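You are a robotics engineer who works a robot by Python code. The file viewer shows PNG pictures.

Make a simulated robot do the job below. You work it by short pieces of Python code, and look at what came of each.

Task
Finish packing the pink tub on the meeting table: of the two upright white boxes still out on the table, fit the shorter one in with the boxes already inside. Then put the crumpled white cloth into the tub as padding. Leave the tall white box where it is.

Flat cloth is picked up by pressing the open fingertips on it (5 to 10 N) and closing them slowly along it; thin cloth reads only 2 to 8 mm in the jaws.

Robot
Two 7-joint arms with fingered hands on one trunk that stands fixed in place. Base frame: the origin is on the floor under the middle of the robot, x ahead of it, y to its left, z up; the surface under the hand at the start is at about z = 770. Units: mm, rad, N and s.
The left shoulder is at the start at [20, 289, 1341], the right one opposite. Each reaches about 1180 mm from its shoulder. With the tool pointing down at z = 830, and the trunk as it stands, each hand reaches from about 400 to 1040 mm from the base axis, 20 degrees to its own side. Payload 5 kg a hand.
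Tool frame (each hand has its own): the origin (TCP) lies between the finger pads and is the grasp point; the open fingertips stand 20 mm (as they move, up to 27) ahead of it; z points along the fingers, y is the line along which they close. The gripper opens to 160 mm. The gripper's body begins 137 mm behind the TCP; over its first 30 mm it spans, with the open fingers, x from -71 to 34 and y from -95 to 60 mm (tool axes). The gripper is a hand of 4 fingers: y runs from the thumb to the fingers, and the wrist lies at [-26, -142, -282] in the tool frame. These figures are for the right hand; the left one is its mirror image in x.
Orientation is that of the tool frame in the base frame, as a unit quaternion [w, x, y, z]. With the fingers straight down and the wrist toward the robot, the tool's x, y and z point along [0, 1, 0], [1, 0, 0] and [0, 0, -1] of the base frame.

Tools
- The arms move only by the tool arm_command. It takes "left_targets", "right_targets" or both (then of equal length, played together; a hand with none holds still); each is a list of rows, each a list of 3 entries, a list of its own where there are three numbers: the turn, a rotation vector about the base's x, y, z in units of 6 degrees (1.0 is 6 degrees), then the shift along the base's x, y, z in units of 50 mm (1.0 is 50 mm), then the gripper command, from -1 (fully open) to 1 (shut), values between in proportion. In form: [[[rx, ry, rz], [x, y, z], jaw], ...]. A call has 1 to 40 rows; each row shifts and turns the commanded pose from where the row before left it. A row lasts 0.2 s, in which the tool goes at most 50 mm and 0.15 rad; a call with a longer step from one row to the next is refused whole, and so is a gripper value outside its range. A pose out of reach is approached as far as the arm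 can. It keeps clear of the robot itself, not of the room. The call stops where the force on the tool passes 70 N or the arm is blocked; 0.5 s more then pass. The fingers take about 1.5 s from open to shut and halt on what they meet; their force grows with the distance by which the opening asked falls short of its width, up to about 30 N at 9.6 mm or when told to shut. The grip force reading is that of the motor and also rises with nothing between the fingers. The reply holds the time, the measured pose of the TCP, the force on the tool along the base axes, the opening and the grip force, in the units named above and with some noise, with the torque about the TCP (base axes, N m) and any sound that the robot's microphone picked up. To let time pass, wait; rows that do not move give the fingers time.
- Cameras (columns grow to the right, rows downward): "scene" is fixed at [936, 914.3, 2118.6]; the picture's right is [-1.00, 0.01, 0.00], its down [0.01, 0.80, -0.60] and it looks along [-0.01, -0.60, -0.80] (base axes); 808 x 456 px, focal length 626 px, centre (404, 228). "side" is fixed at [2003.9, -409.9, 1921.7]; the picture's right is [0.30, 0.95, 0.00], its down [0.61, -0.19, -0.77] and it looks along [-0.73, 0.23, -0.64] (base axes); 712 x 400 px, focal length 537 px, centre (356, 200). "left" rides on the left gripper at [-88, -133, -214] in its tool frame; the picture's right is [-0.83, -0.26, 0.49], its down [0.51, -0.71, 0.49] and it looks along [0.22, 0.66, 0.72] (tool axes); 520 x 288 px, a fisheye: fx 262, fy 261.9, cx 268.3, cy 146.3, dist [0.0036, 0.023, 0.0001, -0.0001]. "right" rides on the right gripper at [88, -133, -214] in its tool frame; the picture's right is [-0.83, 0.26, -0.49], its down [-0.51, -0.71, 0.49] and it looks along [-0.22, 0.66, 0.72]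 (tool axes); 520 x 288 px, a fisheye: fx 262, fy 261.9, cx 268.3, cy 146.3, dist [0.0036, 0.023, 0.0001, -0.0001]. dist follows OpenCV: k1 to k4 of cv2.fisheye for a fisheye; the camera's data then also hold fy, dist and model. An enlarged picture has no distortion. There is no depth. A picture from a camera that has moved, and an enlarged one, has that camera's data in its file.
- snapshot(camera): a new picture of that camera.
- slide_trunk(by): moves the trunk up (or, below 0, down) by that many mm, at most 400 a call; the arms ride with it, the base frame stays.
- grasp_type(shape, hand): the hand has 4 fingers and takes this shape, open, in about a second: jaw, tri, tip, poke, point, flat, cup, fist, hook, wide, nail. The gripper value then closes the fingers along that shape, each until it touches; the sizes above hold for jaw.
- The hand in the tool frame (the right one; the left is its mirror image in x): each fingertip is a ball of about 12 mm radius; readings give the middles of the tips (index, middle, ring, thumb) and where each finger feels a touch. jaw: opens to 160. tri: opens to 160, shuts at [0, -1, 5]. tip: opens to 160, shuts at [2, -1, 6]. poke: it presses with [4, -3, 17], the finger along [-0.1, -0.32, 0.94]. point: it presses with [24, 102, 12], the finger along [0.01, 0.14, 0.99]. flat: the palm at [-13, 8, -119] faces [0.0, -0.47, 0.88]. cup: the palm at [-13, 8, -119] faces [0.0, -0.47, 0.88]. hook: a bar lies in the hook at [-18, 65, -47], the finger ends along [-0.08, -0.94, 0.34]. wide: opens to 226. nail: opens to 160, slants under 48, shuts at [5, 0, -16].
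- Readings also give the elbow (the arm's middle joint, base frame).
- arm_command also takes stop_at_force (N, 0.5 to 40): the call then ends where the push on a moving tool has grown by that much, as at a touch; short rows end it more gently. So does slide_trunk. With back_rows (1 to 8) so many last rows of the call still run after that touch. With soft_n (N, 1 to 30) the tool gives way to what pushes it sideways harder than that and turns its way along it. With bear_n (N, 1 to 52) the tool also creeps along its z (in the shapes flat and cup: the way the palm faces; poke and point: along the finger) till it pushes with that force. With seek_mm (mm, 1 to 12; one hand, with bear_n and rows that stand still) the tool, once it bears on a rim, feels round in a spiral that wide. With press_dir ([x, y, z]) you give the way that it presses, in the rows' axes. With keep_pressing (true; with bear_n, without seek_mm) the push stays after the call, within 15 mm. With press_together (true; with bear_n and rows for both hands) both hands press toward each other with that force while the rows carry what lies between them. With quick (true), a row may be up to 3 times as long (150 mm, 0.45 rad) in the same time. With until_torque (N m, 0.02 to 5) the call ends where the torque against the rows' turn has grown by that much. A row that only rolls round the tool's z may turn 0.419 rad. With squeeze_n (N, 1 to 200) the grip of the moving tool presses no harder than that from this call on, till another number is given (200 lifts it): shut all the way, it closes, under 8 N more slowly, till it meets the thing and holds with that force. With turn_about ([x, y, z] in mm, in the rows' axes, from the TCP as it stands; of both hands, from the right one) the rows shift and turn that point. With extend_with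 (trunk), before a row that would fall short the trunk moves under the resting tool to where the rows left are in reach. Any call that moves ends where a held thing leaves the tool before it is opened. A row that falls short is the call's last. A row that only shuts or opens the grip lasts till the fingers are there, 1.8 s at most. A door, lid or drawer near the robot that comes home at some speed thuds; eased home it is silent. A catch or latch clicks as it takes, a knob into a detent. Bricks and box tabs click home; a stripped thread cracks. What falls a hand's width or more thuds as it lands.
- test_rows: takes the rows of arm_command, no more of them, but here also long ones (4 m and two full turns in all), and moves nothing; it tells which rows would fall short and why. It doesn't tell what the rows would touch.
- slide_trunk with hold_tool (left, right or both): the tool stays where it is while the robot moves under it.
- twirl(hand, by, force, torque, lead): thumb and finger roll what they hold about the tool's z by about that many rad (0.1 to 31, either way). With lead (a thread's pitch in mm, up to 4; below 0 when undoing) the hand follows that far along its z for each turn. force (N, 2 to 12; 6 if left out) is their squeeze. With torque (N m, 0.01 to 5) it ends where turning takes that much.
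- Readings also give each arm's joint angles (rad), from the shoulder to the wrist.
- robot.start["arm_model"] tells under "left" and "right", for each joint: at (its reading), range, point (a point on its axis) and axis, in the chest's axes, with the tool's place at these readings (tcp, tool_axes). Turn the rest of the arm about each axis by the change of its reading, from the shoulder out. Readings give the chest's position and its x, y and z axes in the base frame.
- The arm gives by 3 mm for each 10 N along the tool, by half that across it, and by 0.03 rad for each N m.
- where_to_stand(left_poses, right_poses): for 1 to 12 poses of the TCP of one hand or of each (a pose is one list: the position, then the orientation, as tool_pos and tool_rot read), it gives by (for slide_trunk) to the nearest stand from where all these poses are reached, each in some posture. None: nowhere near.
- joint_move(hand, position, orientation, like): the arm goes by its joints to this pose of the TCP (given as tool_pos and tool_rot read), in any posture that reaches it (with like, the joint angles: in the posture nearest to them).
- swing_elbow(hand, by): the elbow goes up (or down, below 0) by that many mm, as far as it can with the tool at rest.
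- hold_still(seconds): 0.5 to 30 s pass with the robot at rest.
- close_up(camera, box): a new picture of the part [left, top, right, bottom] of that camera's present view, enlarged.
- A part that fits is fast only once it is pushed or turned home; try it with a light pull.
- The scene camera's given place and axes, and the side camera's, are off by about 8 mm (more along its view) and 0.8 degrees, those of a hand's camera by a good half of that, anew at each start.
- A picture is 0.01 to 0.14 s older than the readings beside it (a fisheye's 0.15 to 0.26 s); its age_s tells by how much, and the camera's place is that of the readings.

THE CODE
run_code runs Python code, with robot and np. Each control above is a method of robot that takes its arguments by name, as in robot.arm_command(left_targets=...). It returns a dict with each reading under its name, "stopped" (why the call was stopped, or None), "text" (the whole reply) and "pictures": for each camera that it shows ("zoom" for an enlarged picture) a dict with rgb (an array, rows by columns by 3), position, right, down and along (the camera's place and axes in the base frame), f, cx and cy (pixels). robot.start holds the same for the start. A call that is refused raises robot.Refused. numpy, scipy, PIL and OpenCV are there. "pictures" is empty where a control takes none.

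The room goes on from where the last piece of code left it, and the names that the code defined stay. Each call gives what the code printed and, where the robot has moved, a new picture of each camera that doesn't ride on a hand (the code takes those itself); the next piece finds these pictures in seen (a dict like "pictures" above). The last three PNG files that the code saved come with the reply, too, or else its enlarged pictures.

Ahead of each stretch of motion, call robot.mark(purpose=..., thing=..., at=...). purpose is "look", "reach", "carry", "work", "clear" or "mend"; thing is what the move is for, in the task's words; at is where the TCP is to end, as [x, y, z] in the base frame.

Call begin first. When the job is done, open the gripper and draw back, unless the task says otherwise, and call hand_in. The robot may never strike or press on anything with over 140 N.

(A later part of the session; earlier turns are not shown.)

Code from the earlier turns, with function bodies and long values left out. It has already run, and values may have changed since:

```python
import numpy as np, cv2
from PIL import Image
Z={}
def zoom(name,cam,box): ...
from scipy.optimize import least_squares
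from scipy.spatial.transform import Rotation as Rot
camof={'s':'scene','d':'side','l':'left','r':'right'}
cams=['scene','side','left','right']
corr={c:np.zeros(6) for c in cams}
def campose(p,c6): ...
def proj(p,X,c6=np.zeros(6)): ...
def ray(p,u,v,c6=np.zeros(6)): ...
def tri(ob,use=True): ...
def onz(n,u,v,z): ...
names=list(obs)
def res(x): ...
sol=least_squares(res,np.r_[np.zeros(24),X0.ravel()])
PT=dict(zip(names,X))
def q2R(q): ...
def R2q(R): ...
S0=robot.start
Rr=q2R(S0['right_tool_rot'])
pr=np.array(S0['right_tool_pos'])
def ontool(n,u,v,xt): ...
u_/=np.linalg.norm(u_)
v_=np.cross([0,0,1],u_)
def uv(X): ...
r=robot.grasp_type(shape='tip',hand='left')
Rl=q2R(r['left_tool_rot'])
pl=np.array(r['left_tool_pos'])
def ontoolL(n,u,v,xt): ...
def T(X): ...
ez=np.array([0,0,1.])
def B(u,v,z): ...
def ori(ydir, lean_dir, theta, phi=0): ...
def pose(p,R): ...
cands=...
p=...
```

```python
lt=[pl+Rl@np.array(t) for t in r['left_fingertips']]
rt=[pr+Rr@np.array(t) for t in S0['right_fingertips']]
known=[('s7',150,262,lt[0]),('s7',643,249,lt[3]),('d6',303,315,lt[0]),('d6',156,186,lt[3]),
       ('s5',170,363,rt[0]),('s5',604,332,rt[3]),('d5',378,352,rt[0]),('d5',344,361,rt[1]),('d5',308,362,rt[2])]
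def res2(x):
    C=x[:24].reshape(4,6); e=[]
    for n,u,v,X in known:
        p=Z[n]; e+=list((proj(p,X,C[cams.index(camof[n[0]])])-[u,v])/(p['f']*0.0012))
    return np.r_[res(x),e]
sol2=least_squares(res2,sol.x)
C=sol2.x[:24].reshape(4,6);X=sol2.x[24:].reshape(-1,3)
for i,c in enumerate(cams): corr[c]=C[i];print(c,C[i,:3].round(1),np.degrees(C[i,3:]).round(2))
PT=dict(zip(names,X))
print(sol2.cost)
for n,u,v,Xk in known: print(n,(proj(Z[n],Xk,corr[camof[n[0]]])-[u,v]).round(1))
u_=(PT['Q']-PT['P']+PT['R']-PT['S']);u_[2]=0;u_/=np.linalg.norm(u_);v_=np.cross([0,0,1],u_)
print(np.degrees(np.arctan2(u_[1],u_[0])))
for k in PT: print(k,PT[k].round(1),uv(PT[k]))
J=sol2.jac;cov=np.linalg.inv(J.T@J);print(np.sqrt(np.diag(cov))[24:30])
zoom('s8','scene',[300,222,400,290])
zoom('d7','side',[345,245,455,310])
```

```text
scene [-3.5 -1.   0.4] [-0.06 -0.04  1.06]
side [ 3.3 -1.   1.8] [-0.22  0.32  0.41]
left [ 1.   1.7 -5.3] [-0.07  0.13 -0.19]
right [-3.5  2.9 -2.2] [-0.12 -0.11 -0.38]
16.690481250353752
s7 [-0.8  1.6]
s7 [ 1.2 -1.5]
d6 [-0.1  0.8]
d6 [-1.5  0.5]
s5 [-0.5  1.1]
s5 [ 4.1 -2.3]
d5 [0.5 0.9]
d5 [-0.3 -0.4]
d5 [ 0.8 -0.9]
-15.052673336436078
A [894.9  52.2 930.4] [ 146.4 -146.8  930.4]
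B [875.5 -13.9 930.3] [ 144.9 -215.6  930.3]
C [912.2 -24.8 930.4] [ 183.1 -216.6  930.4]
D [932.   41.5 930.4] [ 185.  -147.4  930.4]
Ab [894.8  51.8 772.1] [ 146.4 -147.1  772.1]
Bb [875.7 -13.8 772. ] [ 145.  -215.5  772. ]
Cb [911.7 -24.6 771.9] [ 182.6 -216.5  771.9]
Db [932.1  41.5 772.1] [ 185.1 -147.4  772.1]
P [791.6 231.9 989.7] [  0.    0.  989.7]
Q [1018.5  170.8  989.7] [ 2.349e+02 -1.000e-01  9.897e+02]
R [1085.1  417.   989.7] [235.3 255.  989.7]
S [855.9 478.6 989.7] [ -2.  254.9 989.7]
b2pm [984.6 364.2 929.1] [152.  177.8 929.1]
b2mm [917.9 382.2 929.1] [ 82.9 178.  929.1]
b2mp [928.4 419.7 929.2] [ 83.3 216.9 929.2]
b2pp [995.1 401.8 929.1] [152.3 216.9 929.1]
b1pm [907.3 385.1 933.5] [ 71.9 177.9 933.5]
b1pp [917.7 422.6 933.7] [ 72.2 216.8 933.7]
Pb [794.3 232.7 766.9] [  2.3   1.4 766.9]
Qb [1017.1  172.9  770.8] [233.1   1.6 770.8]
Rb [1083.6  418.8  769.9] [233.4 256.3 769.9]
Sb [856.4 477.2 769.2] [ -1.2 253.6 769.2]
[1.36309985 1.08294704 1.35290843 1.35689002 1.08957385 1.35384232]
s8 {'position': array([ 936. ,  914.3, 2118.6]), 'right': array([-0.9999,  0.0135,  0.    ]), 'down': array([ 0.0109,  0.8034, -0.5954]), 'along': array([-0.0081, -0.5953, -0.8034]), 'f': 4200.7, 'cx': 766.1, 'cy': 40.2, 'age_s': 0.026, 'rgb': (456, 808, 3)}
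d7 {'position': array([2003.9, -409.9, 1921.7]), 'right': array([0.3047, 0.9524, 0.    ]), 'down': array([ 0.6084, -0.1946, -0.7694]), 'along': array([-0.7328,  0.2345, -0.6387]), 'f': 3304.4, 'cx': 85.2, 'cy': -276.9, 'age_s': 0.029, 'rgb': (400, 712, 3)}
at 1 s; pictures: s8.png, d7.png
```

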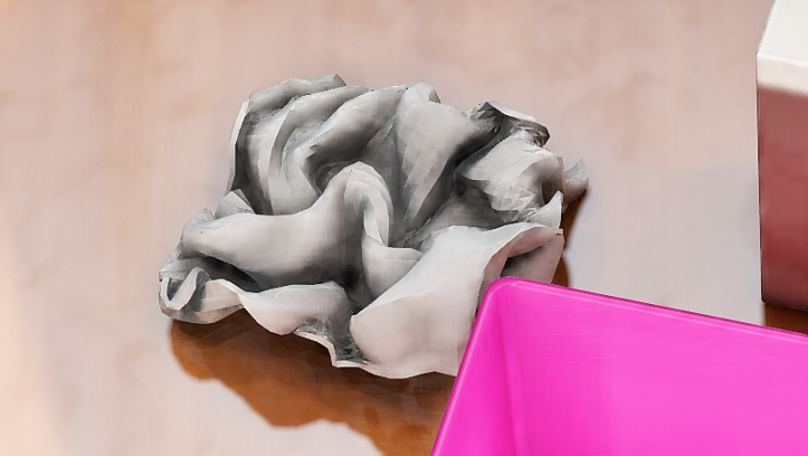

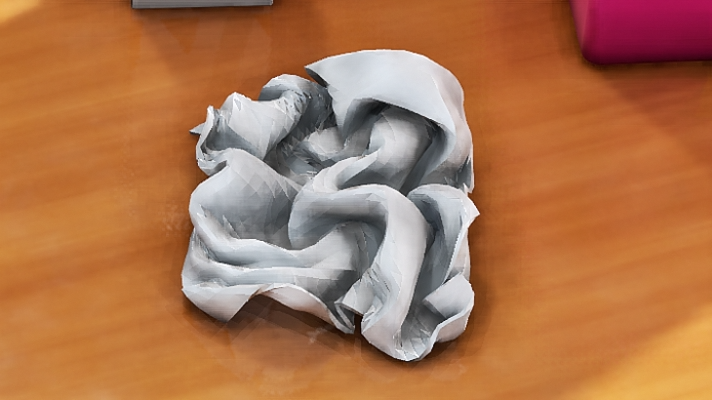

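```python
print('ridge',tri([('s8',356,168),('d7',305,197)]).round(0))
print('corner',tri([('s8',560,195),('d7',306,68)]).round(0))
print('tipcorner',tri([('s8',585,165),('d7',191,131),('r2',320,309)]).round(0))
for u,v in [(182,285),(225,320),(350,332),(410,360),(472,310),(478,212),(465,100),(400,52),(280,80),(205,115),(190,205),(335,205)]:
    print((u,v),onz('d7',u,v,790).round(0))
print()
for u,v in [(160,300),(250,95),(340,78),(490,103),(585,175),(400,375),(370,230)]:
    print((u,v),onz('s8',u,v,795).round(0))
bc=np.mean([PT[k] for k in 'ABCD'],0);print(bc)
bl=(PT['A']-PT['B']+PT['D']-PT['C']);bl[2]=0;bl/=np.linalg.norm(bl);bn=np.cross(bl,ez);print(bl,bn)
cc=np.array([1050,5,785.])
for ang in (-30,-20,0,):
  for phi in (0,10,20,30):
    d=np.array([np.cos(np.radians(ang)),np.sin(np.radians(ang)),0])
    R=ori(d,np.cross(ez,d),0,phi)
    print(ang,phi,robot.where_to_stand(left_poses=[pose(cc,R)])['text'])
for ang in (0,15,30):
  for phi in (0,10,20,30):
    d=np.array([np.cos(np.radians(ang)),np.sin(np.radians(ang)),0])
    R=ori(d,np.cross(ez,d),0,phi)
    print('R',ang,phi,robot.where_to_stand(right_poses=[pose(cc,R)])['text'])
```

```text
ridge [1085.   -2.  808.]
corner [1010.   23.  815.]
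tipcorner [1000.  -25.  773.]
(182, 285) [1100.  -66.  790.]
(225, 320) [1125.  -54.  790.]
(350, 332) [1149.   -5.  790.]
(410, 360) [1171.   14.  790.]
(472, 310) [1154.   51.  790.]
(478, 212) [1102.   76.  790.]
(465, 100) [1036.   98.  790.]
(400, 52) [998.  81. 790.]
(280, 80) [997.  20. 790.]
(205, 115) [1007.  -21.  790.]
(190, 205) [1057.  -47.  790.]
(335, 205) [1078.   16.  790.]

(160, 300) [1158.   48.  795.]
(250, 95) [1129.  -46.  795.]
(340, 78) [1094.  -53.  795.]
(490, 103) [1035.  -39.  795.]
(585, 175) [998.  -4. 795.]
(400, 375) [1067.   84.  795.]
(370, 230) [1080.   19.  795.]
[903.66275204  13.74006443 930.36799636]
[0.28428323 0.95874034 0.        ] [ 0.95874034 -0.28428323  0.        ]
-30 0 by: None
-30 10 by: None
-30 20 by: None
-30 30 by: None
-20 0 by: None
-20 10 by: None
-20 20 by: None
-20 30 by: -300.0
0 0 by: None
0 10 by: None
0 20 by: None
0 30 by: -300.0
R 0 0 by: None
R 0 10 by: None
R 0 20 by: None
R 0 30 by: -300.0
R 15 0 by: None
R 15 10 by: None
R 15 20 by: None
R 15 30 by: -300.0
R 30 0 by: None
R 30 10 by: None
R 30 20 by: None
R 30 30 by: None
at 1 s; pictures: scene, side
```

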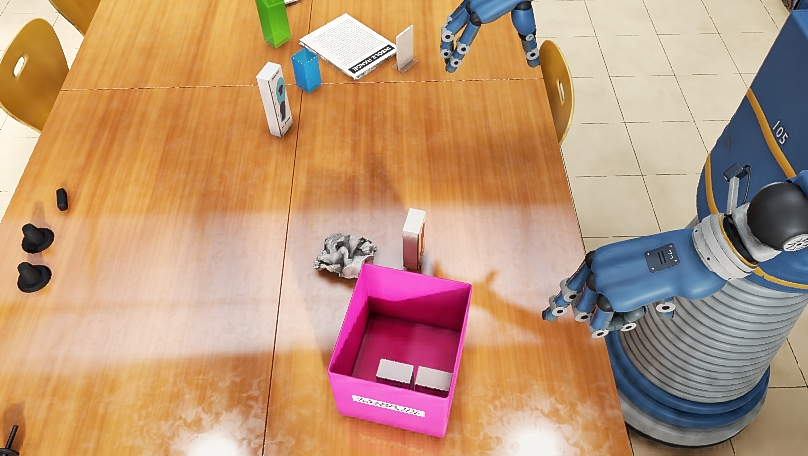

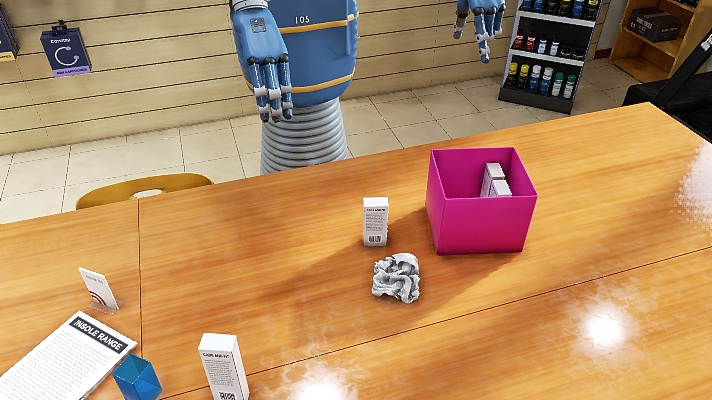

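```python
# hand model (left, tip shape): cylinders along tool x: centre, radius, half width
def handpts(w):
    yi=w/2+12
    cyl=[((18,60,-49),14.5,13),((17,14,-48),13.5,12.5),((50,45,-58),14.5,13),((46,0,-64),13.5,12.5),
         ((-12.5,74-(92-yi)*0.31,-56),14.5,13),((-7,86-(92-yi)*0.70,-15),13.5,12.5),((0,-85+(92-yi)*0.68,-24),14,13),((0,-71+(92-yi)*0.27,-70),21,18),
         ((-22,52,-126),17,17),((14,57,-128),17,17),((49,48,-128),17,17)]
    nm=['mPIP','mDIP','rPIP','rDIP','iPIP','iDIP','tIP','tMP','iMCP','mMCP','rMCP']
    a=np.linspace(0,2*np.pi,36,endpoint=False);out={}
    for n,(c,rr,hw) in zip(nm,cyl):
        out[n]=np.vstack([np.array(c)+np.c_[np.full(36,s*hw),rr*np.cos(a),rr*np.sin(a)] for s in(-1,1)])
    return out
def UV(X):
    d=np.atleast_2d(X)-np.array([PT['P'][0],PT['P'][1],0]);return np.c_[d@u_,d@v_,d[:,2]]
for th,ph,al in [(24,6,4),(26,6,4),(26,10,0)]:
    R=Rot.from_rotvec(u_*np.radians(al)).as_matrix()@ori(v_,-u_,th,ph)
    tipc=B(192,182,915);p=tipc-R@np.array([0,0,5])
    w=p+R@np.array([26,-142,-282]);print(th,ph,al,'tcp',p.round(0),'wrist',w.round(0),np.hypot(w[0]-20,w[1]-289).round(0),'z axis',UV(p+R[:,2]*100)-UV(p))
    for n,P in handpts(44).items():
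        q=UV(p+P@R.T);print('  ',n,q.min(0).round(0),q.max(0).round(0))
```

```text
24 6 4 tcp [1022.  358.  919.] wrist [ 846.  212. 1139.] 830.0 z axis [[ 40.45084972  16.76504508 -89.90362629]]
   mPIP [133. 218. 948.] [169. 247. 985.]
   mDIP [138. 174. 941.] [171. 201. 975.]
   rPIP [101. 202. 940.] [137. 232. 977.]
   rDIP [105. 158. 941.] [139. 186. 976.]
   iPIP [159. 212. 966.] [ 194.  241. 1003.]
   iDIP [171. 209. 926.] [205. 237. 961.]
   tIP [165. 118. 916.] [200. 147. 952.]
   tMP [139.  93. 947.] [ 189.  136. 1000.]
   iMCP [ 134.  193. 1028.] [ 179.  228. 1073.]
   mMCP [ 101.  199. 1016.] [ 145.  234. 1061.]
   rMCP [  69.  191. 1000.] [ 114.  226. 1045.]
26 6 4 tcp [1022.  358.  919.] wrist [ 839.  214. 1134.] 822.0 z axis [[ 43.59697038  16.66270814 -88.44013982]]
   mPIP [132. 218. 946.] [168. 248. 983.]
   mDIP [136. 174. 939.] [170. 201. 974.]
   rPIP [100. 202. 937.] [136. 232. 975.]
   rDIP [103. 158. 938.] [138. 186. 974.]
   iPIP [156. 212. 965.] [ 192.  242. 1002.]
   iDIP [170. 209. 926.] [205. 237. 961.]
   tIP [164. 118. 915.] [199. 147. 951.]
   tMP [136.  93. 946.] [187. 137. 999.]
   iMCP [ 130.  193. 1026.] [ 175.  228. 1072.]
   mMCP [  96.  199. 1013.] [ 142.  234. 1059.]
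   rMCP [ 65. 191. 996.] [ 110.  226. 1042.]
26 10 0 tcp [1022.  358.  919.] wrist [ 843.  210. 1135.] 827.0 z axis [[ 43.17113041  17.36481777 -88.51393452]]
   mPIP [130. 217. 946.] [166. 246. 983.]
   mDIP [136. 173. 939.] [170. 200. 974.]
   rPIP [ 98. 201. 937.] [134. 230. 975.]
   rDIP [104. 157. 938.] [138. 184. 974.]
   iPIP [155. 212. 964.] [ 191.  241. 1002.]
   iDIP [169. 210. 925.] [203. 237. 960.]
   tIP [165. 118. 915.] [201. 146. 952.]
   tMP [138.  93. 946.] [ 189.  135. 1000.]
   iMCP [ 129.  193. 1026.] [ 174.  227. 1071.]
   mMCP [  95.  198. 1013.] [ 140.  232. 1058.]
   rMCP [ 64. 189. 996.] [ 110.  223. 1041.]
at 1 s; pictures: none, as the robot has not moved
```

```python
from scipy.interpolate import PchipInterpolator
from scipy.spatial.transform import Slerp
last={}
def upd(r):
    global last
    last=r; return r
def cur(): return np.array(last['left_tool_pos']),q2R(last['left_tool_rot'])
def show(r,keys=('stopped','time_s','left_tool_pos','left_tool_rot','left_wrist_force','left_moment','left_grip_width','left_grasp_force','left_fingertips','left_joint angles','left_elbow','chest position')):
    for k in keys: print(k,r.get(k))
    for l in r['text'].split('\n'):
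        if not l.startswith(('left_tool','right_','left_wrist','left_moment','left_grip_w','left_grasp_f','left_fingertips','left_joint','left_elbow','chest','time_s','left_shape','trunk')): print('>',l)
def g_of(w): return float(np.clip(1-w/80,-1,1))
def path(wps,vmax=40,wmax=0.12,ramp=2.0,nmin=1):
    # wps: (pos,R,width); smooth rows through them
    P=np.array([w[0] for w in wps],float);Rs=Rot.from_matrix([w[1] for w in wps]);W=np.array([w[2] for w in wps],float)
    d=[max(np.linalg.norm(P[i+1]-P[i])/vmax,(Rs[i+1]*Rs[i].inv()).magnitude()/wmax,1e-3) for i in range(len(P)-1)]
    s=np.r_[0,np.cumsum(d)]
    f=PchipInterpolator(s,P);rv=(Rs*Rs[0].inv()).as_rotvec();fr=PchipInterpolator(s,rv)
    ss=np.linspace(0,s[-1],400);pp=f(ss);rr=Rot.from_rotvec(fr(ss))*Rs[0]
    c=np.r_[0,np.cumsum(np.maximum(np.linalg.norm(np.diff(pp,axis=0),axis=1)/vmax,(rr[1:]*rr[:-1].inv()).magnitude()/wmax)+1e-9)]
    n=max(nmin,int(np.ceil(c[-1]+ramp)))
    t=(np.arange(n)+.5);vel=np.minimum(1,np.minimum(t,n-t)/max(ramp,1e-6));ct=np.r_[0,np.cumsum(vel)];ct*=c[-1]/ct[-1]
    sk=np.interp(ct,c,ss);pk=f(sk);rk=Rot.from_rotvec(fr(sk))*Rs[0];wk=np.interp(sk,s,W)
    rows=[[list(((rk[i+1]*rk[i].inv()).as_rotvec()/np.radians(6)).round(5)),list(((pk[i+1]-pk[i])/50).round(5)),g_of(wk[i+1])] for i in range(n)]
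    return [[[float(x) for x in a],[float(x) for x in b],g] for a,b,g in rows],pk,rk
TH,PH=23,6
Rpick=ori(bn,bl,TH,PH)
tipc=np.array([bc[0],bc[1],bc[2]-18]);ppick=tipc-Rpick@np.array([0,0,5])
print(ppick)
robot.mark(purpose='reach',thing='shorter white box',at=[float(x) for x in ppick])
upd(robot.slide_trunk(by=-125));show(last)
p0,R0=cur()
ppre=ppick+[0,0,62]
mid=np.array([800,165,1075.])
Rm=Slerp([0,1],Rot.from_matrix([R0,Rpick]))(0.75).as_matrix()
rows,pk,rk=path([(p0,R0,160),(mid,Rm,100),(ppick+[-8,10,100],Rpick,76),(ppre,Rpick,76)])
print(len(rows),UV(pk).round(0))
Rrow=ori(v_,-u_,TH,PH)
rest=[]
def lrow(pa,Ra,pb,Rb,g): return [list(map(float,Rot.from_matrix(Rb@Ra.T).as_rotvec()/np.radians(6))),list(map(float,(pb-pa)/50)),g]
seq=[(ppre,Rpick),(ppick,Rpick),(ppick+[0,0,240],Rpick),(B(190,185,1165),Rrow),(B(190,185,919),Rrow)]
for a,b in zip(seq[:-1],seq[1:]): rest.append(lrow(*a,*b,0.05))
print(robot.test_rows(left_targets=rows+rest)['text'])
```

```text
[903.71402281  15.7514306  916.94530751]
stopped None
time_s 3.2
left_tool_pos [603.7, 429.4, 1093.2]
left_tool_rot [0.0, 0.707, 0.707, -0.002]
left_wrist_force [-0.5, 0.6, 0.3]
left_moment [0.01, 0.01, 0.02]
left_grip_width 159.9
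left_grasp_force 0.0
left_fingertips [[-0.8, 90.2, 3.8], [16.0, -6.6, -73.6], [45.0, -10.9, -86.9], [-0.3, -92.9, 3.7]]
left_joint angles [2.974, 0.316, -0.211, 2.091, -0.281, -0.197, -0.098]
left_elbow [123.5, 434.1, 1630.8]
chest position [7.8, 1.3, 1216.3]
16 [[-233.  142. 1093.]
 [-225.  136. 1093.]
 [-201.  118. 1093.]
 [-170.   94. 1092.]
 [-139.   70. 1091.]
 [-108.   45. 1089.]
 [ -77.   21. 1086.]
 [ -47.   -4. 1084.]
 [ -16.  -28. 1080.]
 [  14.  -53. 1076.]
 [  44.  -78. 1072.]
 [  74. -104. 1064.]
 [ 103. -129. 1054.]
 [ 130. -152. 1040.]
 [ 155. -172. 1016.]
 [ 163. -178.  989.]
 [ 164. -180.  979.]]
every row is in reach
left fingertips at the last pose, as now bent (base frame): [[1045.0, 449.0, 926.0], [977.0, 359.0, 980.0], [945.0, 361.0, 981.0], [1003.0, 271.0, 908.0]]
at 3 s; pictures: scene, side
```

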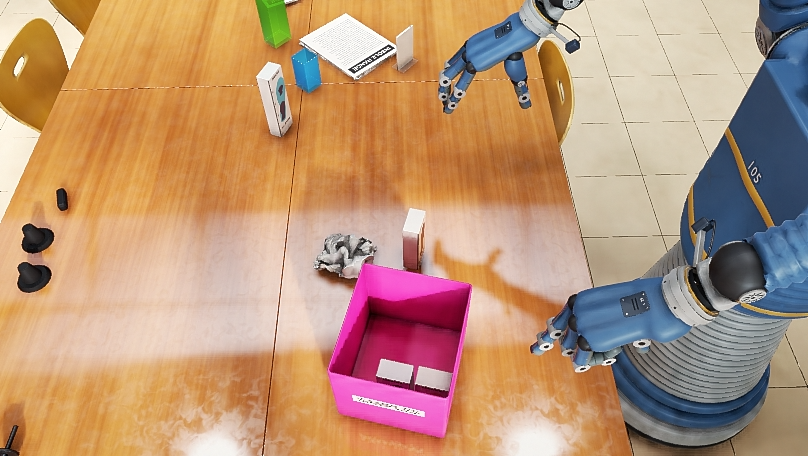

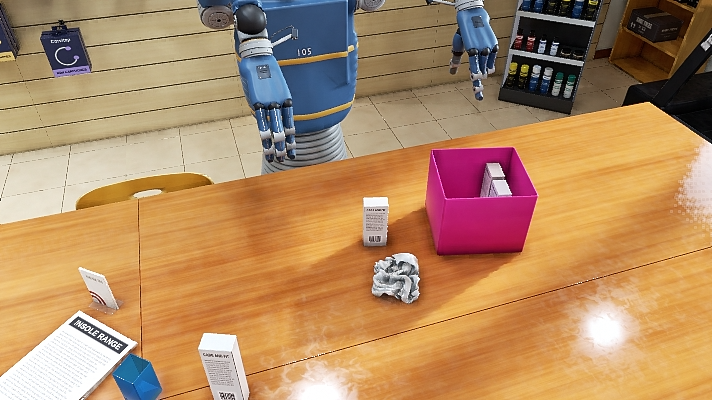

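```python
upd(robot.arm_command(left_targets=rows));show(last)
p,R=cur();print(p-ppre,np.degrees(Rot.from_matrix(R@Rpick.T).as_rotvec()))
def tips(): 
    p,R=cur();return [p+R@np.array(t) for t in last['left_fingertips']]
def zoomat(name,cam,X,hw,marks=()):
    p0=robot.snapshot(camera=cam)['pictures'][cam] if cam in('left','right') else robot.start['pictures'][cam]
    c=proj(p0,X,corr[cam]);H,W=p0['rgb'].shape[:2]
    hh=hw if cam in('left','right') else hw*H/W
    box=[max(0,c[0]-hw),max(0,c[1]-hh),min(W,c[0]+hw),min(H,c[1]+hh)]
    p=robot.close_up(camera=cam,box=[int(round(b)) for b in box])['pictures']['zoom'];Z[name]=p
    im=p['rgb'].copy()
    for M in marks:
        q=proj(p,M,corr[cam]);cv2.circle(im,(int(round(q[0])),int(round(q[1]))),2,(0,255,0),-1)
    Image.fromarray(im).save(name+'.png');return p
mk=[PT[k] for k in 'ABCD']+[tips()[0],tips()[3]]
zoomat('s9','scene',bc+[0,0,30],70,mk);zoomat('d8','side',bc+[0,0,30],65,mk);zoomat('l2','left',bc+[0,0,20],60,mk)
```

```text
stopped None
time_s 7.9
left_tool_pos [904.2, 16.4, 981.2]
left_tool_rot [0.158, 0.779, 0.593, -0.128]
left_wrist_force [0.0, -0.1, -0.6]
left_moment [0.04, 0.02, -0.02]
left_grip_width 74.4
left_grasp_force 0.1
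left_fingertips [[-0.5, 50.0, 6.2], [15.7, -6.3, -73.7], [45.0, -10.9, -86.9], [0.5, -51.6, 4.4]]
left_joint angles [2.061, 0.162, 0.543, 1.183, -0.094, -0.271, -0.112]
left_elbow [427.9, 343.5, 1402.1]
chest position [10.8, -1.7, 1215.7]
> left joints allow a turn about the tool's z of: [0.873, -1.396]
[0.48597719 0.6485694  2.25469249] [ 0.26298797  0.04291296 -0.1571373 ]
at 8 s; pictures: scene, side, s9.png, d8.png, l2.png
```

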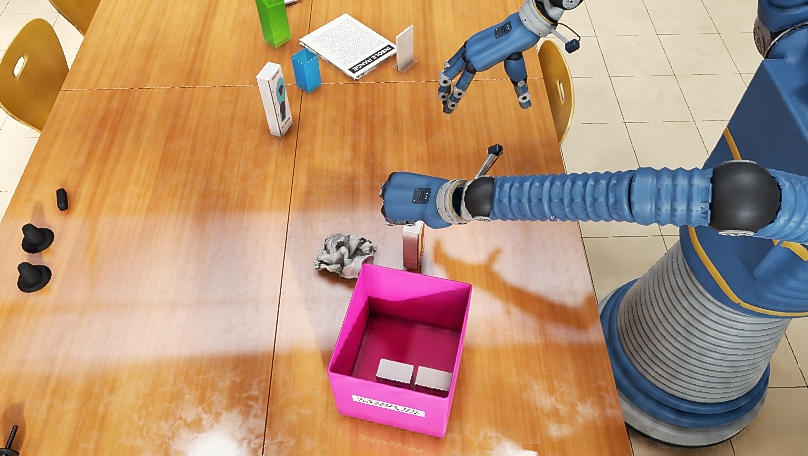

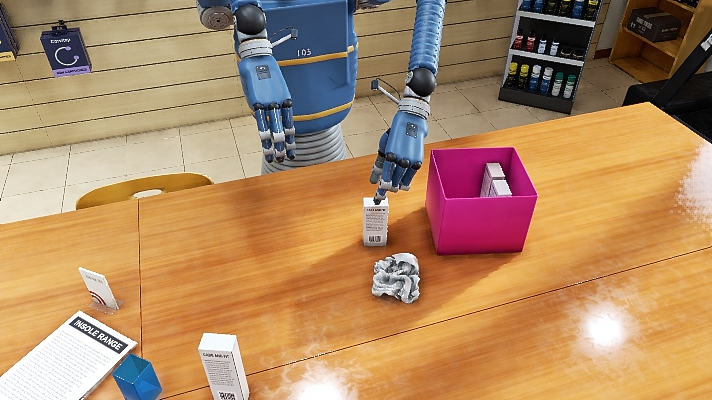

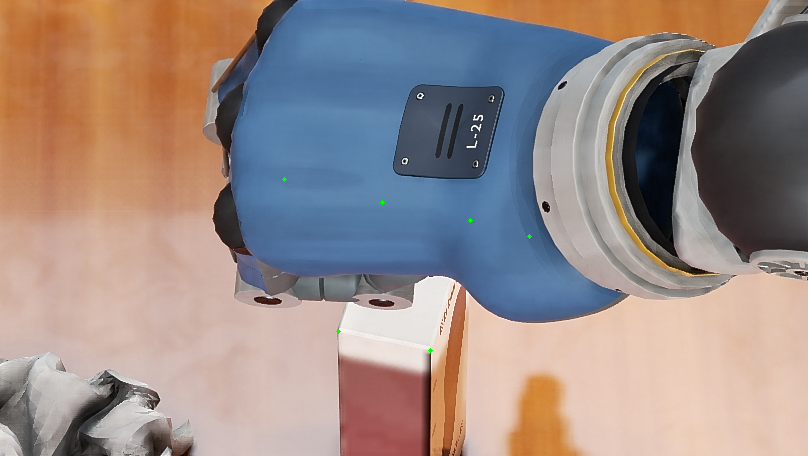

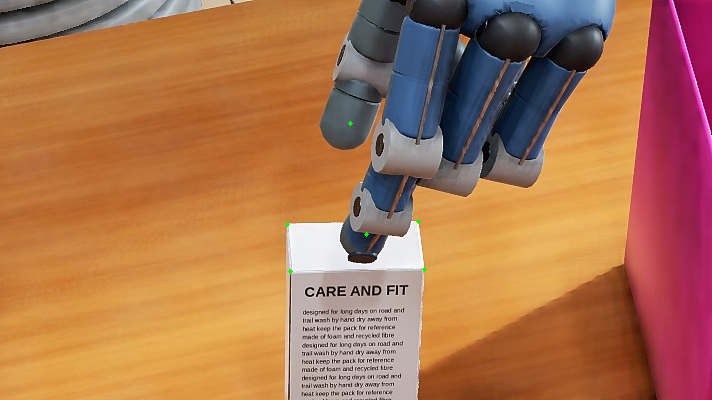

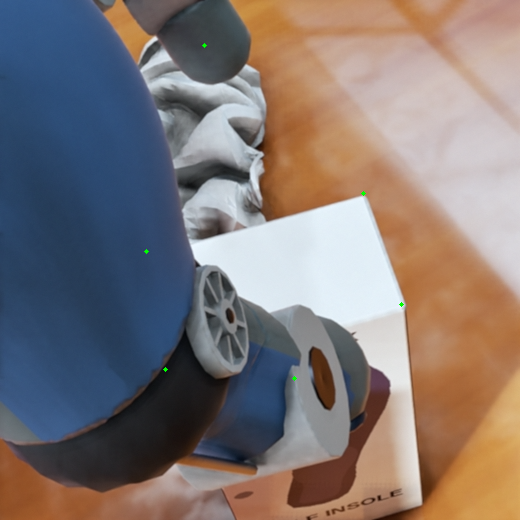

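```python
p,R=cur()
ppick=tipc+bl*1.0-Rpick@np.array([0,-0.8,5.5])
rows,pk,rk=path([(p,R,75),(ppick,Rpick,62)],vmax=20,ramp=1.5)
rows+=[[[0,0,0],[0,0,0],g_of(w)] for w in (54,47,42,36)]+[[[0,0,0],[0,0,0],1.0]]*2
upd(robot.arm_command(left_targets=rows,squeeze_n=12));show(last)
p,R=cur();print(p-ppick,np.degrees(Rot.from_matrix(R@Rpick.T).as_rotvec()))
mk=[PT[k] for k in ['A','B','C','D','Ab','Bb','Cb','Db']]+[tips()[0],tips()[3]]
zoomat('s9','scene',bc+[0,0,-60],70,mk);zoomat('d8','side',bc+[0,0,-40],75,mk);zoomat('l2','left',bc+[0,0,-50],70,mk)
```

```text
stopped None
time_s 11.8
left_tool_pos [905.5, 14.8, 916.7]
left_tool_rot [0.161, 0.777, 0.595, -0.128]
left_wrist_force [-1.1, -1.8, 0.2]
left_moment [0.02, 0.03, -0.04]
left_grip_width 36.8
left_grasp_force 12.4
left_fingertips [[-2.1, 28.9, 5.9], [14.6, -4.3, -91.3], [45.6, -7.5, -103.4], [-0.5, -31.6, 3.3]]
left_joint angles [1.958, 0.175, 0.569, 1.169, -0.105, -0.199, -0.157]
left_elbow [441.3, 345.2, 1358.0]
chest position [10.8, -1.7, 1215.7]
> left_mean force: [-0.14, 0.22, 0.33]
> left_touch: [[-1.9, 19.4, 5.4], -, -, [-0.1, -19.4, 4.9]]
> left joints allow a turn about the tool's z of: [0.873, -1.396]
[ 0.72448759 -1.91645274 -0.7800138 ] [-0.01164827 -0.09496016  0.20153848]
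at 12 s; pictures: scene, side, s9.png, d8.png, l2.png
```

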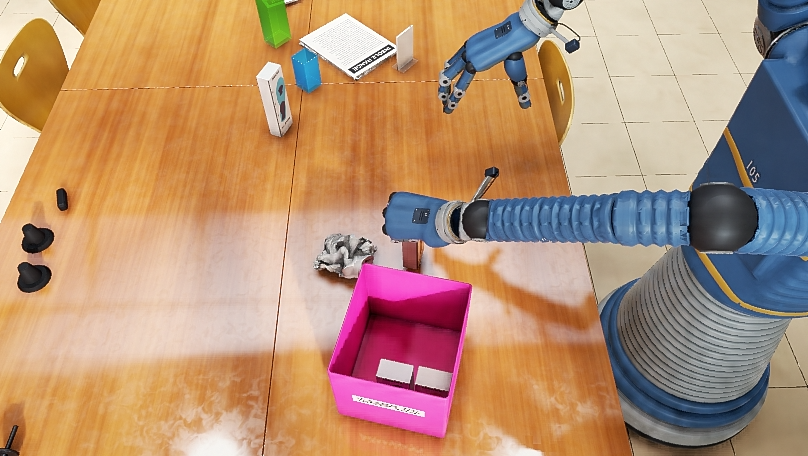

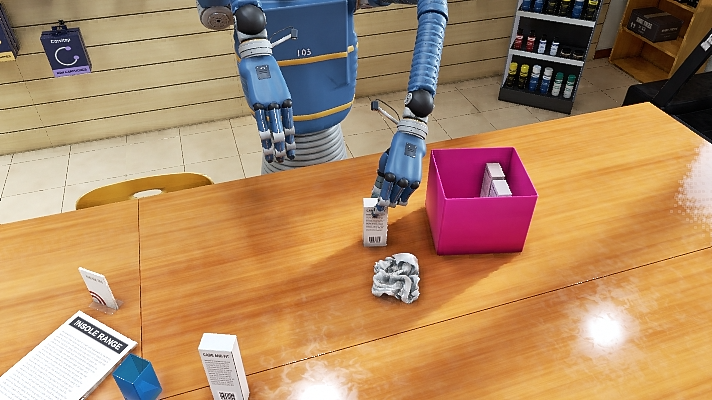

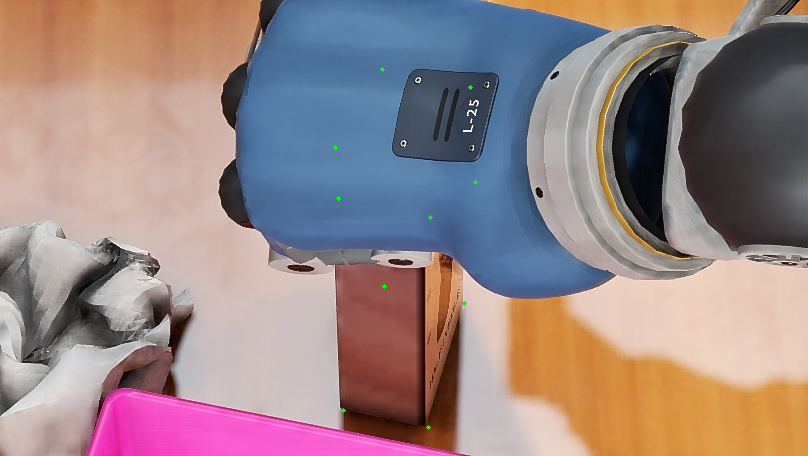

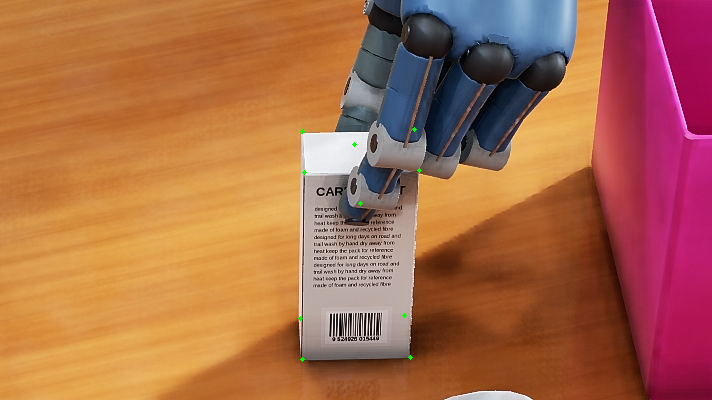

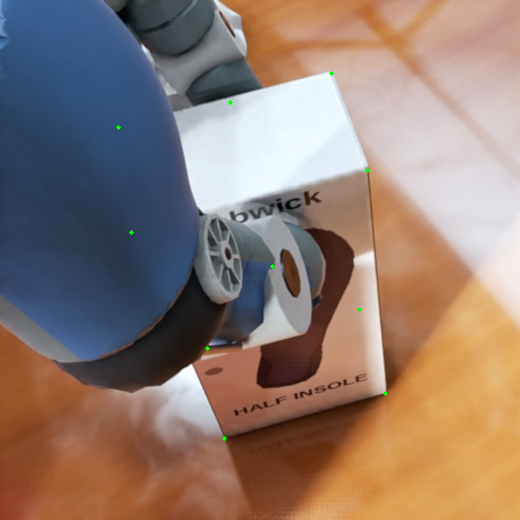

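```python
p,R=cur()
bk=['A','B','C','D','Ab','Bb','Cb','Db']
boxT=np.array([R.T@(PT[k]-p) for k in bk]);print(boxT.round(1))
a=np.arctan2(v_[1],v_[0])-np.arctan2(bn[1],bn[0]);print(np.degrees(a))
Rz=lambda a:Rot.from_rotvec([0,0,a]).as_matrix()
Rrow=Rz(a)@R
botT=boxT[4:].mean(0)
phov=B(186,183,1008)-Rrow@botT
robot.mark(purpose='carry',thing='shorter white box',at=[float(x) for x in B(192,183,919)])
wps=[(p,R,0),(p+[0,0,70],R,0),(p+[4,18,190],Rz(a*.16)@R,0),(B(165,-60,1172),Rz(a*.42)@R,0),(B(172,80,1174),Rz(a*.78)@R,0),(phov,Rrow,0)]
rows,pk,rk=path(wps,vmax=34,wmax=0.11,ramp=3)
for i in range(len(pk)):
    q=UV(pk[i]+boxT@rk[i].as_matrix().T);w=pk[i]+rk[i].as_matrix()@np.array([26,-142,-282])
    print(i,q.min(0).round(0),q.max(0).round(0),np.linalg.norm(w-[22,287,1217]).round(0))
print(robot.test_rows(left_targets=rows)['text'])
```

```text
[[ 24.9 -17.9 -27.5]
 [-38.5 -20.7  -0.7]
 [-38.6  17.3   3.4]
 [ 25.1  20.6 -23.5]
 [ 86.4 -33.4 117.5]
 [ 23.5 -36.1 144.2]
 [ 23.4   1.3 148.4]
 [ 86.9   5.1 121.5]]
91.46333538743801
0 [ 145. -217.  772.] [ 185. -147.  930.] 765.0
1 [ 145. -217.  778.] [ 185. -147.  936.] 764.0
2 [ 145. -217.  795.] [ 185. -147.  953.] 763.0
3 [ 145. -217.  823.] [ 185. -147.  981.] 762.0
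4 [ 145. -216.  857.] [ 185. -147. 1015.] 761.0
5 [ 144. -214.  891.] [ 185. -143. 1049.] 756.0
6 [ 142. -210.  924.] [ 187. -137. 1083.] 749.0
7 [ 138. -203.  957.] [ 190. -127. 1115.] 742.0
8 [ 135. -187.  984.] [ 193. -109. 1143.] 738.0
9 [ 132. -161. 1005.] [ 196.  -82. 1164.] 736.0
10 [ 130. -131. 1020.] [ 198.  -52. 1179.] 737.0
11 [ 129. -101. 1027.] [ 201.  -23. 1186.] 739.0
12 [ 128.  -74. 1028.] [ 203.    3. 1186.] 741.0
13 [ 128.  -47. 1028.] [ 205.   27. 1187.] 746.0
14 [ 129.  -19. 1029.] [ 208.   52. 1187.] 754.0
15 [ 131.   10. 1029.] [ 210.   76. 1188.] 765.0
16 [ 133.   41. 1029.] [ 211.  102. 1188.] 779.0
17 [ 137.   74. 1027.] [ 214.  129. 1186.] 796.0
18 [ 142.  110. 1021.] [ 216.  159. 1179.] 815.0
19 [ 147.  140. 1014.] [ 219.  183. 1172.] 833.0
20 [ 150.  158. 1009.] [ 220.  198. 1168.] 844.0
21 [ 151.  164. 1008.] [ 220.  202. 1166.] 848.0
every row is in reach
left fingertips at the last pose, as now bent (base frame): [[1026.0, 391.0, 1150.0], [965.0, 362.0, 1229.0], [933.0, 366.0, 1228.0], [1011.0, 333.0, 1145.0]]
at 12 s; pictures: scene, side
```

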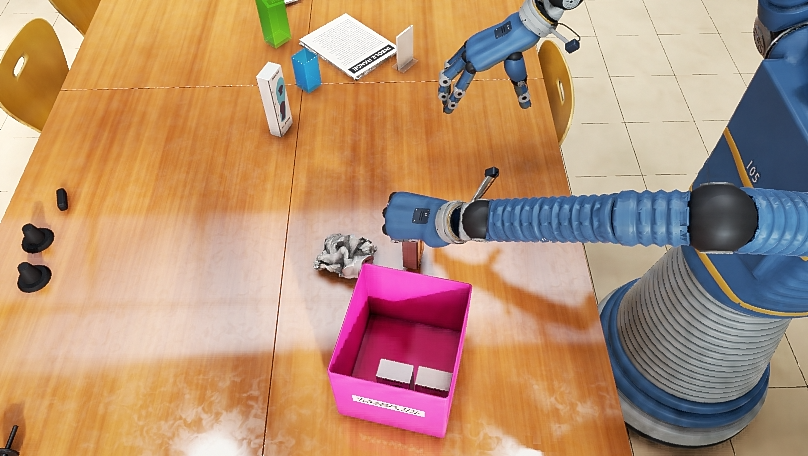

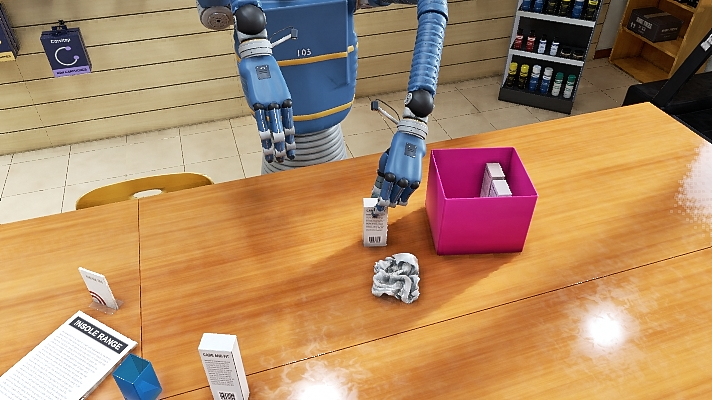

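```python
upd(robot.arm_command(left_targets=rows));show(last)
p,R=cur();print(p-phov,np.degrees(Rot.from_matrix(R@Rrow.T).as_rotvec()))
def boxnow():
    p,R=cur();return p+boxT@R.T
print(UV(boxnow()).round(1))
mk=list(boxnow())+[PT[k] for k in ['b2pm','b2pp','b2mm','b2mp','R','Q']]
c=boxnow().mean(0)
zoomat('s9','scene',c+[0,0,-50],95,mk);zoomat('d8','side',c+[0,0,-20],100,mk);zoomat('l2','left',c+[0,0,-30],70,mk)
```

```text
stopped None
time_s 17.2
left_tool_pos [1017.2, 363.5, 1151.5]
left_tool_rot [0.205, 0.117, 0.971, 0.026]
left_wrist_force [-0.2, -0.8, -1.5]
left_moment [0.02, 0.02, -0.02]
left_grip_width 36.7
left_grasp_force 12.0
left_fingertips [[-2.1, 28.9, 5.9], [14.4, -3.0, -91.4], [45.6, -7.5, -103.4], [-0.5, -31.6, 3.3]]
left_joint angles [2.042, -0.244, -0.572, 0.644, -0.08, -0.967, 1.593]
left_elbow [422.6, 198.1, 1389.7]
chest position [10.9, 0.5, 1215.8]
> left_touch: [[-2.0, 19.7, 5.2], -, -, [-0.3, -20.0, 4.8]]
> left joints allow a turn about the tool's z of: [2.094, 0.0]
[-0.44255253  1.25908019 -1.17919841] [ 0.01226372 -0.12241198 -0.08962443]
[[ 150.8  164.9 1165.1]
 [ 219.7  165.  1165.2]
 [ 219.7  203.2 1165.3]
 [ 150.5  203.5 1165.1]
 [ 151.5  165.  1006.8]
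 [ 219.9  165.2 1006.9]
 [ 220.   202.9 1006.8]
 [ 150.8  203.7 1006.8]]
at 17 s; pictures: scene, side, s9.png, d8.png, l2.png
```

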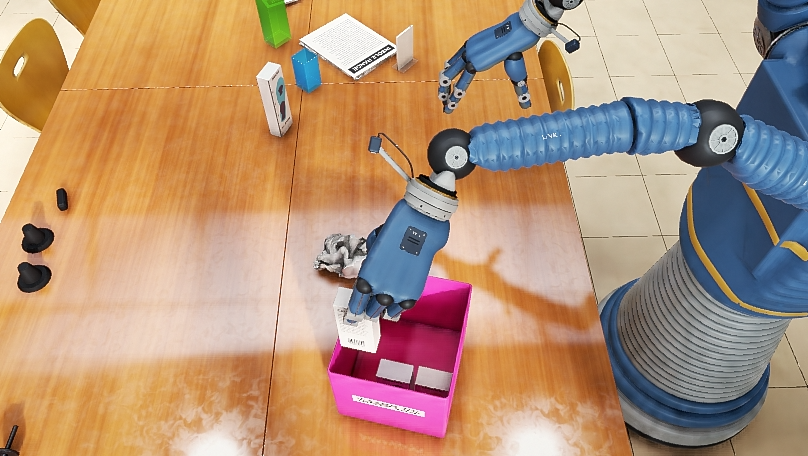

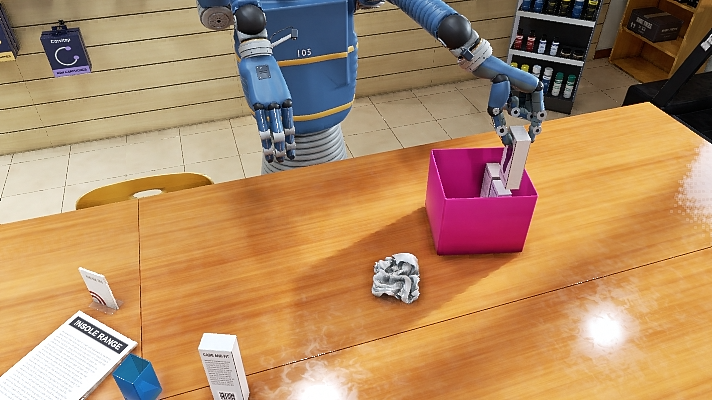

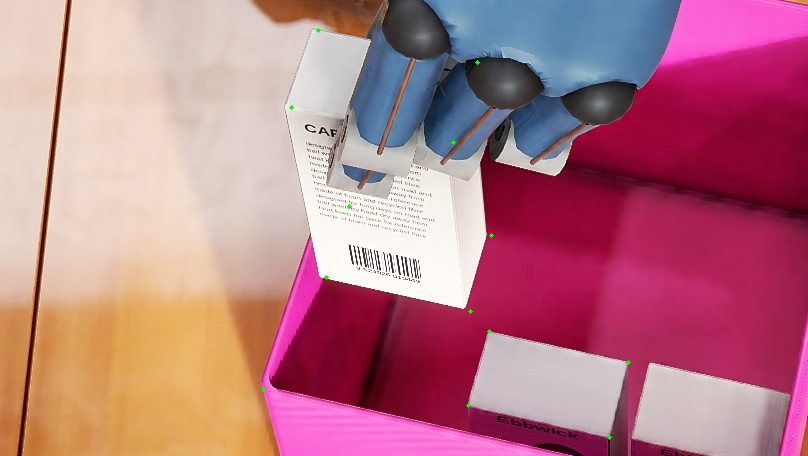

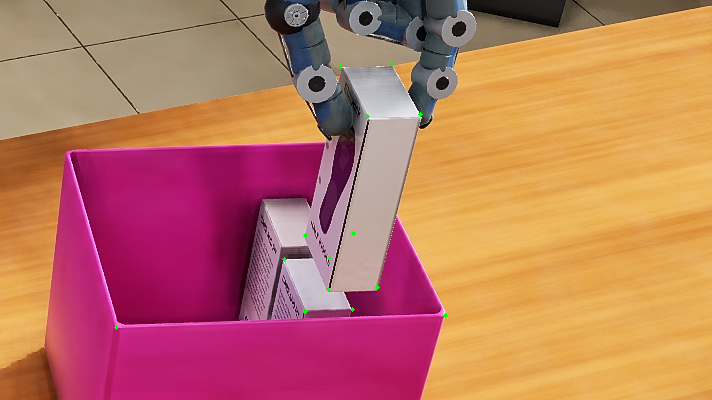

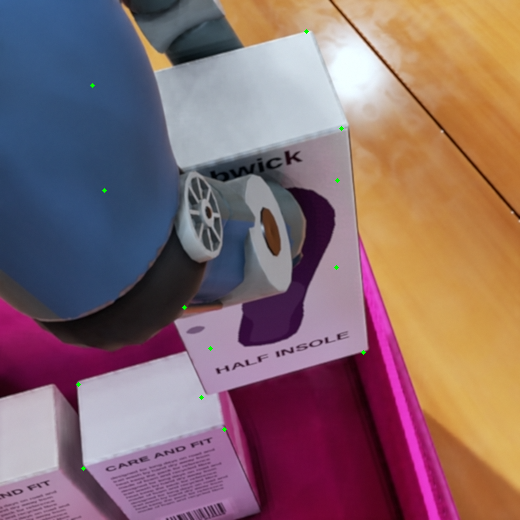

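```python
def zb(name,cam,box,marks=()):
    p=robot.close_up(camera=cam,box=box)['pictures']['zoom'];Z[name]=p
    im=p['rgb'].copy()
    for M in marks:
        q=proj(p,M,corr[cam]);cv2.circle(im,(int(round(q[0])),int(round(q[1]))),1,(0,255,0),-1)
    Image.fromarray(im).save(name+'.png');return p
zb('s10','scene',[305,320,435,396],mk)
zb('d9','side',[460,80,580,148],mk+tips())
zb('d10','side',[450,145,560,207],mk)
```

```text
at 17 s; pictures: s10.png, d9.png, d10.png
```

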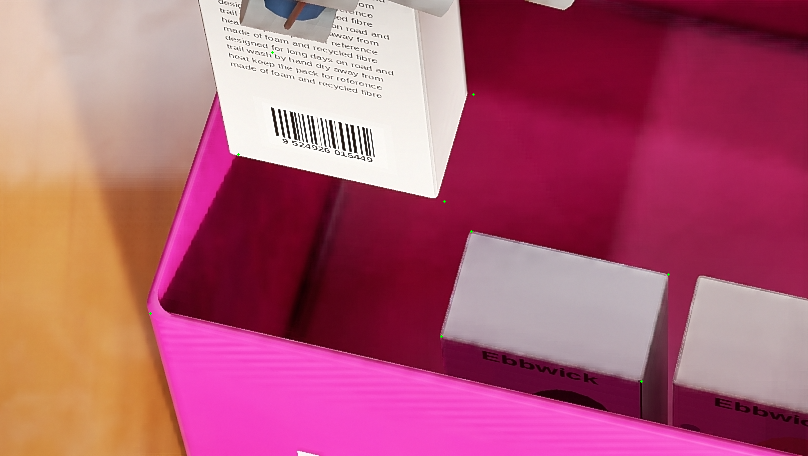

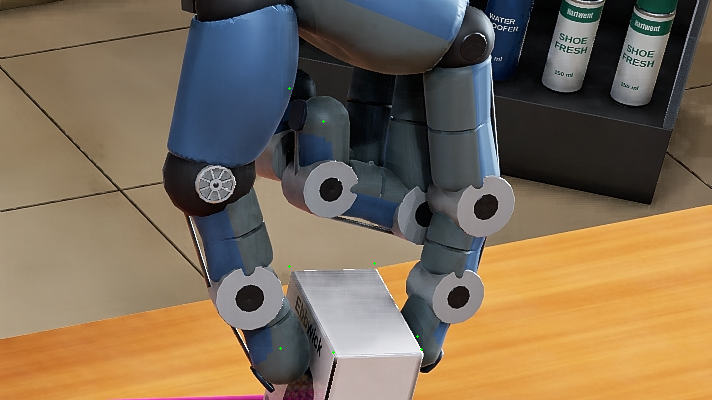

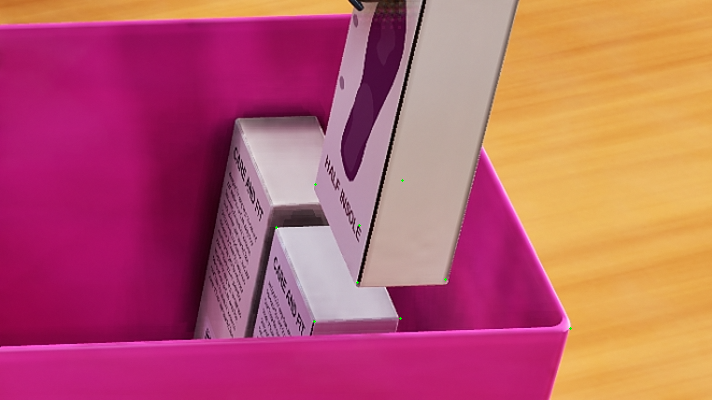

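```python
def onu(n,u,v,uu):
    o,d=ray(Z[n],u,v,corr[camof[n[0]]]);ou=UV(o)[0][0];return UV(o+d*(uu-ou)/(d@u_))[0].round(1)
p,R=cur();Rl,pl=R,p
print('bot +u+v',UV(tri([('s10',230,154),('d10',448,285)])).round(1))
print('bot -u-v',UV(tri([('s10',467,93),('d10',316,187),('l2',207,394)])).round(1))
print('bot +u-v',UV(tri([('d10',358,287),('l2',367,351)])).round(1))
print('bot -u+v',UV(onz('s10',437,198,1007)).round(1), UV(onz('s10',230,154,1007)).round(1))
print('top +u+v',UV(tri([('s9',285,106),('d9',422,354)])).round(1))
print('top +u-v',UV(tri([('s9',311,29),('d9',336,357),('l2',348,126)])).round(1))
print('b2 corners',[UV(onz('s10',a,b,929.1)).round(1) for a,b in [(471,231),(441,337)]])
print('rim inner far',[UV(onz('s10',a,b,989.7)).round(1) for a,b in [(163,290),(215,150),(200,320),(500,383)]])
print('rim inner far (side)',[UV(onz('d10',a,b,989.7)).round(1) for a,b in [(200,339),(540,327),(520,235),(560,315)]])
for nm,a,b,xt in [('iPIP',486,206,-29),('iPIPout',515,206,-29),('iDIP',458,296,-22),('iDIPout',484,296,-22),('mPIP',425,213,4),('mDIP',331,189,3)]:
    X=pl+Rl@ontoolL('d9',a,b,xt);print(nm,ontoolL('d9',a,b,xt),UV(X).round(1))
print(UV(np.array(tips())).round(1))
print('wall',[onu('d10',a,b,uu) for a,b,uu in [(556,315,229)]])
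```

```text
bot +u+v [[ 222.9  203.3 1005.9]]
bot -u-v [[ 153.8  165.2 1007. ]]
bot +u-v [[ 221.8  165.4 1005.6]]
bot -u+v [[ 153.3  203.2 1007. ]] [[ 222.5  203.6 1007. ]]
top +u+v [[ 222.5  203.  1164.6]]
top +u-v [[ 222.3  165.4 1164.6]]
b2 corners [array([[152. , 177.9, 929.1]]), array([[152.1, 217.2, 929.1]])]
rim inner far [array([[233.6, 246.5, 989.7]]), array([[231.8, 195.6, 989.7]]), array([[219. , 253.6, 989.7]]), array([[120.5, 252.2, 989.7]])]
rim inner far (side) [array([[233.1,  97.7, 989.7]]), array([[233.5, 242.9, 989.7]]), array([[170.9, 253.7, 989.7]]), array([[226.2, 253.9, 989.7]])]
iPIP [-29.   51.3 -52.5] [[ 187.7  231.  1215.9]]
iPIPout [-29.   63.8 -50.8] [[ 187.8  243.6 1215.6]]
iDIP [-22.   40.5 -13.7] [[ 196.8  224.5 1176.7]]
iDIPout [-22.   51.9 -12.1] [[ 196.9  236.  1176.3]]
mPIP [  4.   36.7 -46.9] [[ 160.1  217.1 1196.4]]
mDIP [  3.   -4.7 -63.4] [[ 156.4  174.2 1207.8]]
[[ 186.6  215.  1149.8]
 [ 134.9  172.8 1229.1]
 [ 101.7  167.  1227.4]
 [ 186.8  154.6 1145.6]]
wall [array([229. , 250.7, 992.2])]
at 17 s; pictures: none, as the robot has not moved
```

```python
p,R=cur()
meas=np.array([B(153.5,165.3,1164.6),B(222.4,165.4,1164.6),B(222.5,203.2,1164.6),B(153.5,203.2,1164.6),B(153.6,165.2,1006.2),B(222.3,165.4,1006.2),B(222.6,203.4,1006.2),B(153.5,203.2,1006.2)])
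boxT=(meas-p)@R;botT=boxT[4:].mean(0)
Rlean=Rot.from_rotvec(u_*np.radians(3)).as_matrix()@R
p1=B(192,197,944)-Rlean@botT
rows,pk,rk=path([(p,R,0),(p1,Rlean,0)],vmax=14,ramp=1.5)
for i in range(len(pk)):
    q=UV(pk[i]+boxT[4:]@rk[i].as_matrix().T);print(i,q.min(0).round(1),q.max(0).round(1))
upd(robot.arm_command(left_targets=rows));show(last)
print(UV(boxnow()).round(1))
mk=list(boxnow())+[PT[k] for k in ['b2pm','b2pp','b2mm','b2mp','R','Q']]
zb('s10','scene',[300,310,450,400],mk)
zb('d9','side',[450,105,600,205],mk)
zoomat('l2','left',boxnow()[4:].mean(0),50,mk)
```

```text
0 [ 153.5  165.2 1006.2] [ 222.6  203.4 1006.2]
1 [ 153.8  166.1 1001.7] [ 222.9  204.3 1001.8]
2 [154.6 168.8 988.1] [223.7 207.  988.7]
3 [155.5 171.6 974.6] [224.6 209.7 975.6]
4 [156.4 174.3 961. ] [225.5 212.5 962.4]
5 [157.2 177.  947.5] [226.3 215.2 949.4]
6 [157.5 177.9 943. ] [226.6 216.1 945. ]
stopped None
time_s 19.1
left_tool_pos [1022.3, 366.3, 1091.0]
left_tool_rot [0.208, 0.121, 0.969, 0.052]
left_wrist_force [0.0, -0.7, -0.8]
left_moment [0.01, 0.04, -0.02]
left_grip_width 36.7
left_grasp_force 11.6
left_fingertips [[-2.1, 28.9, 5.9], [14.4, -3.0, -91.4], [45.6, -7.5, -103.4], [-0.5, -31.6, 3.3]]
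left_joint angles [1.981, -0.291, -0.618, 0.724, -0.11, -0.857, 1.677]
left_elbow [429.9, 183.3, 1362.9]
chest position [11.0, 0.4, 1215.8]
> left_touch: [[-1.8, 19.0, 5.0], -, -, [0.0, -20.1, 5.3]]
> left joints allow a turn about the tool's z of: [1.396, -0.175]
[[ 157.8  168.6 1103. ]
 [ 226.7  168.9 1103. ]
 [ 226.7  206.6 1105. ]
 [ 157.7  206.4 1105. ]
 [ 157.6  176.9  944.9]
 [ 226.3  177.3  944.8]
 [ 226.6  215.2  946.8]
 [ 157.5  214.8  946.9]]
at 19 s; pictures: scene, side, s10.png, d9.png, l2.png
```

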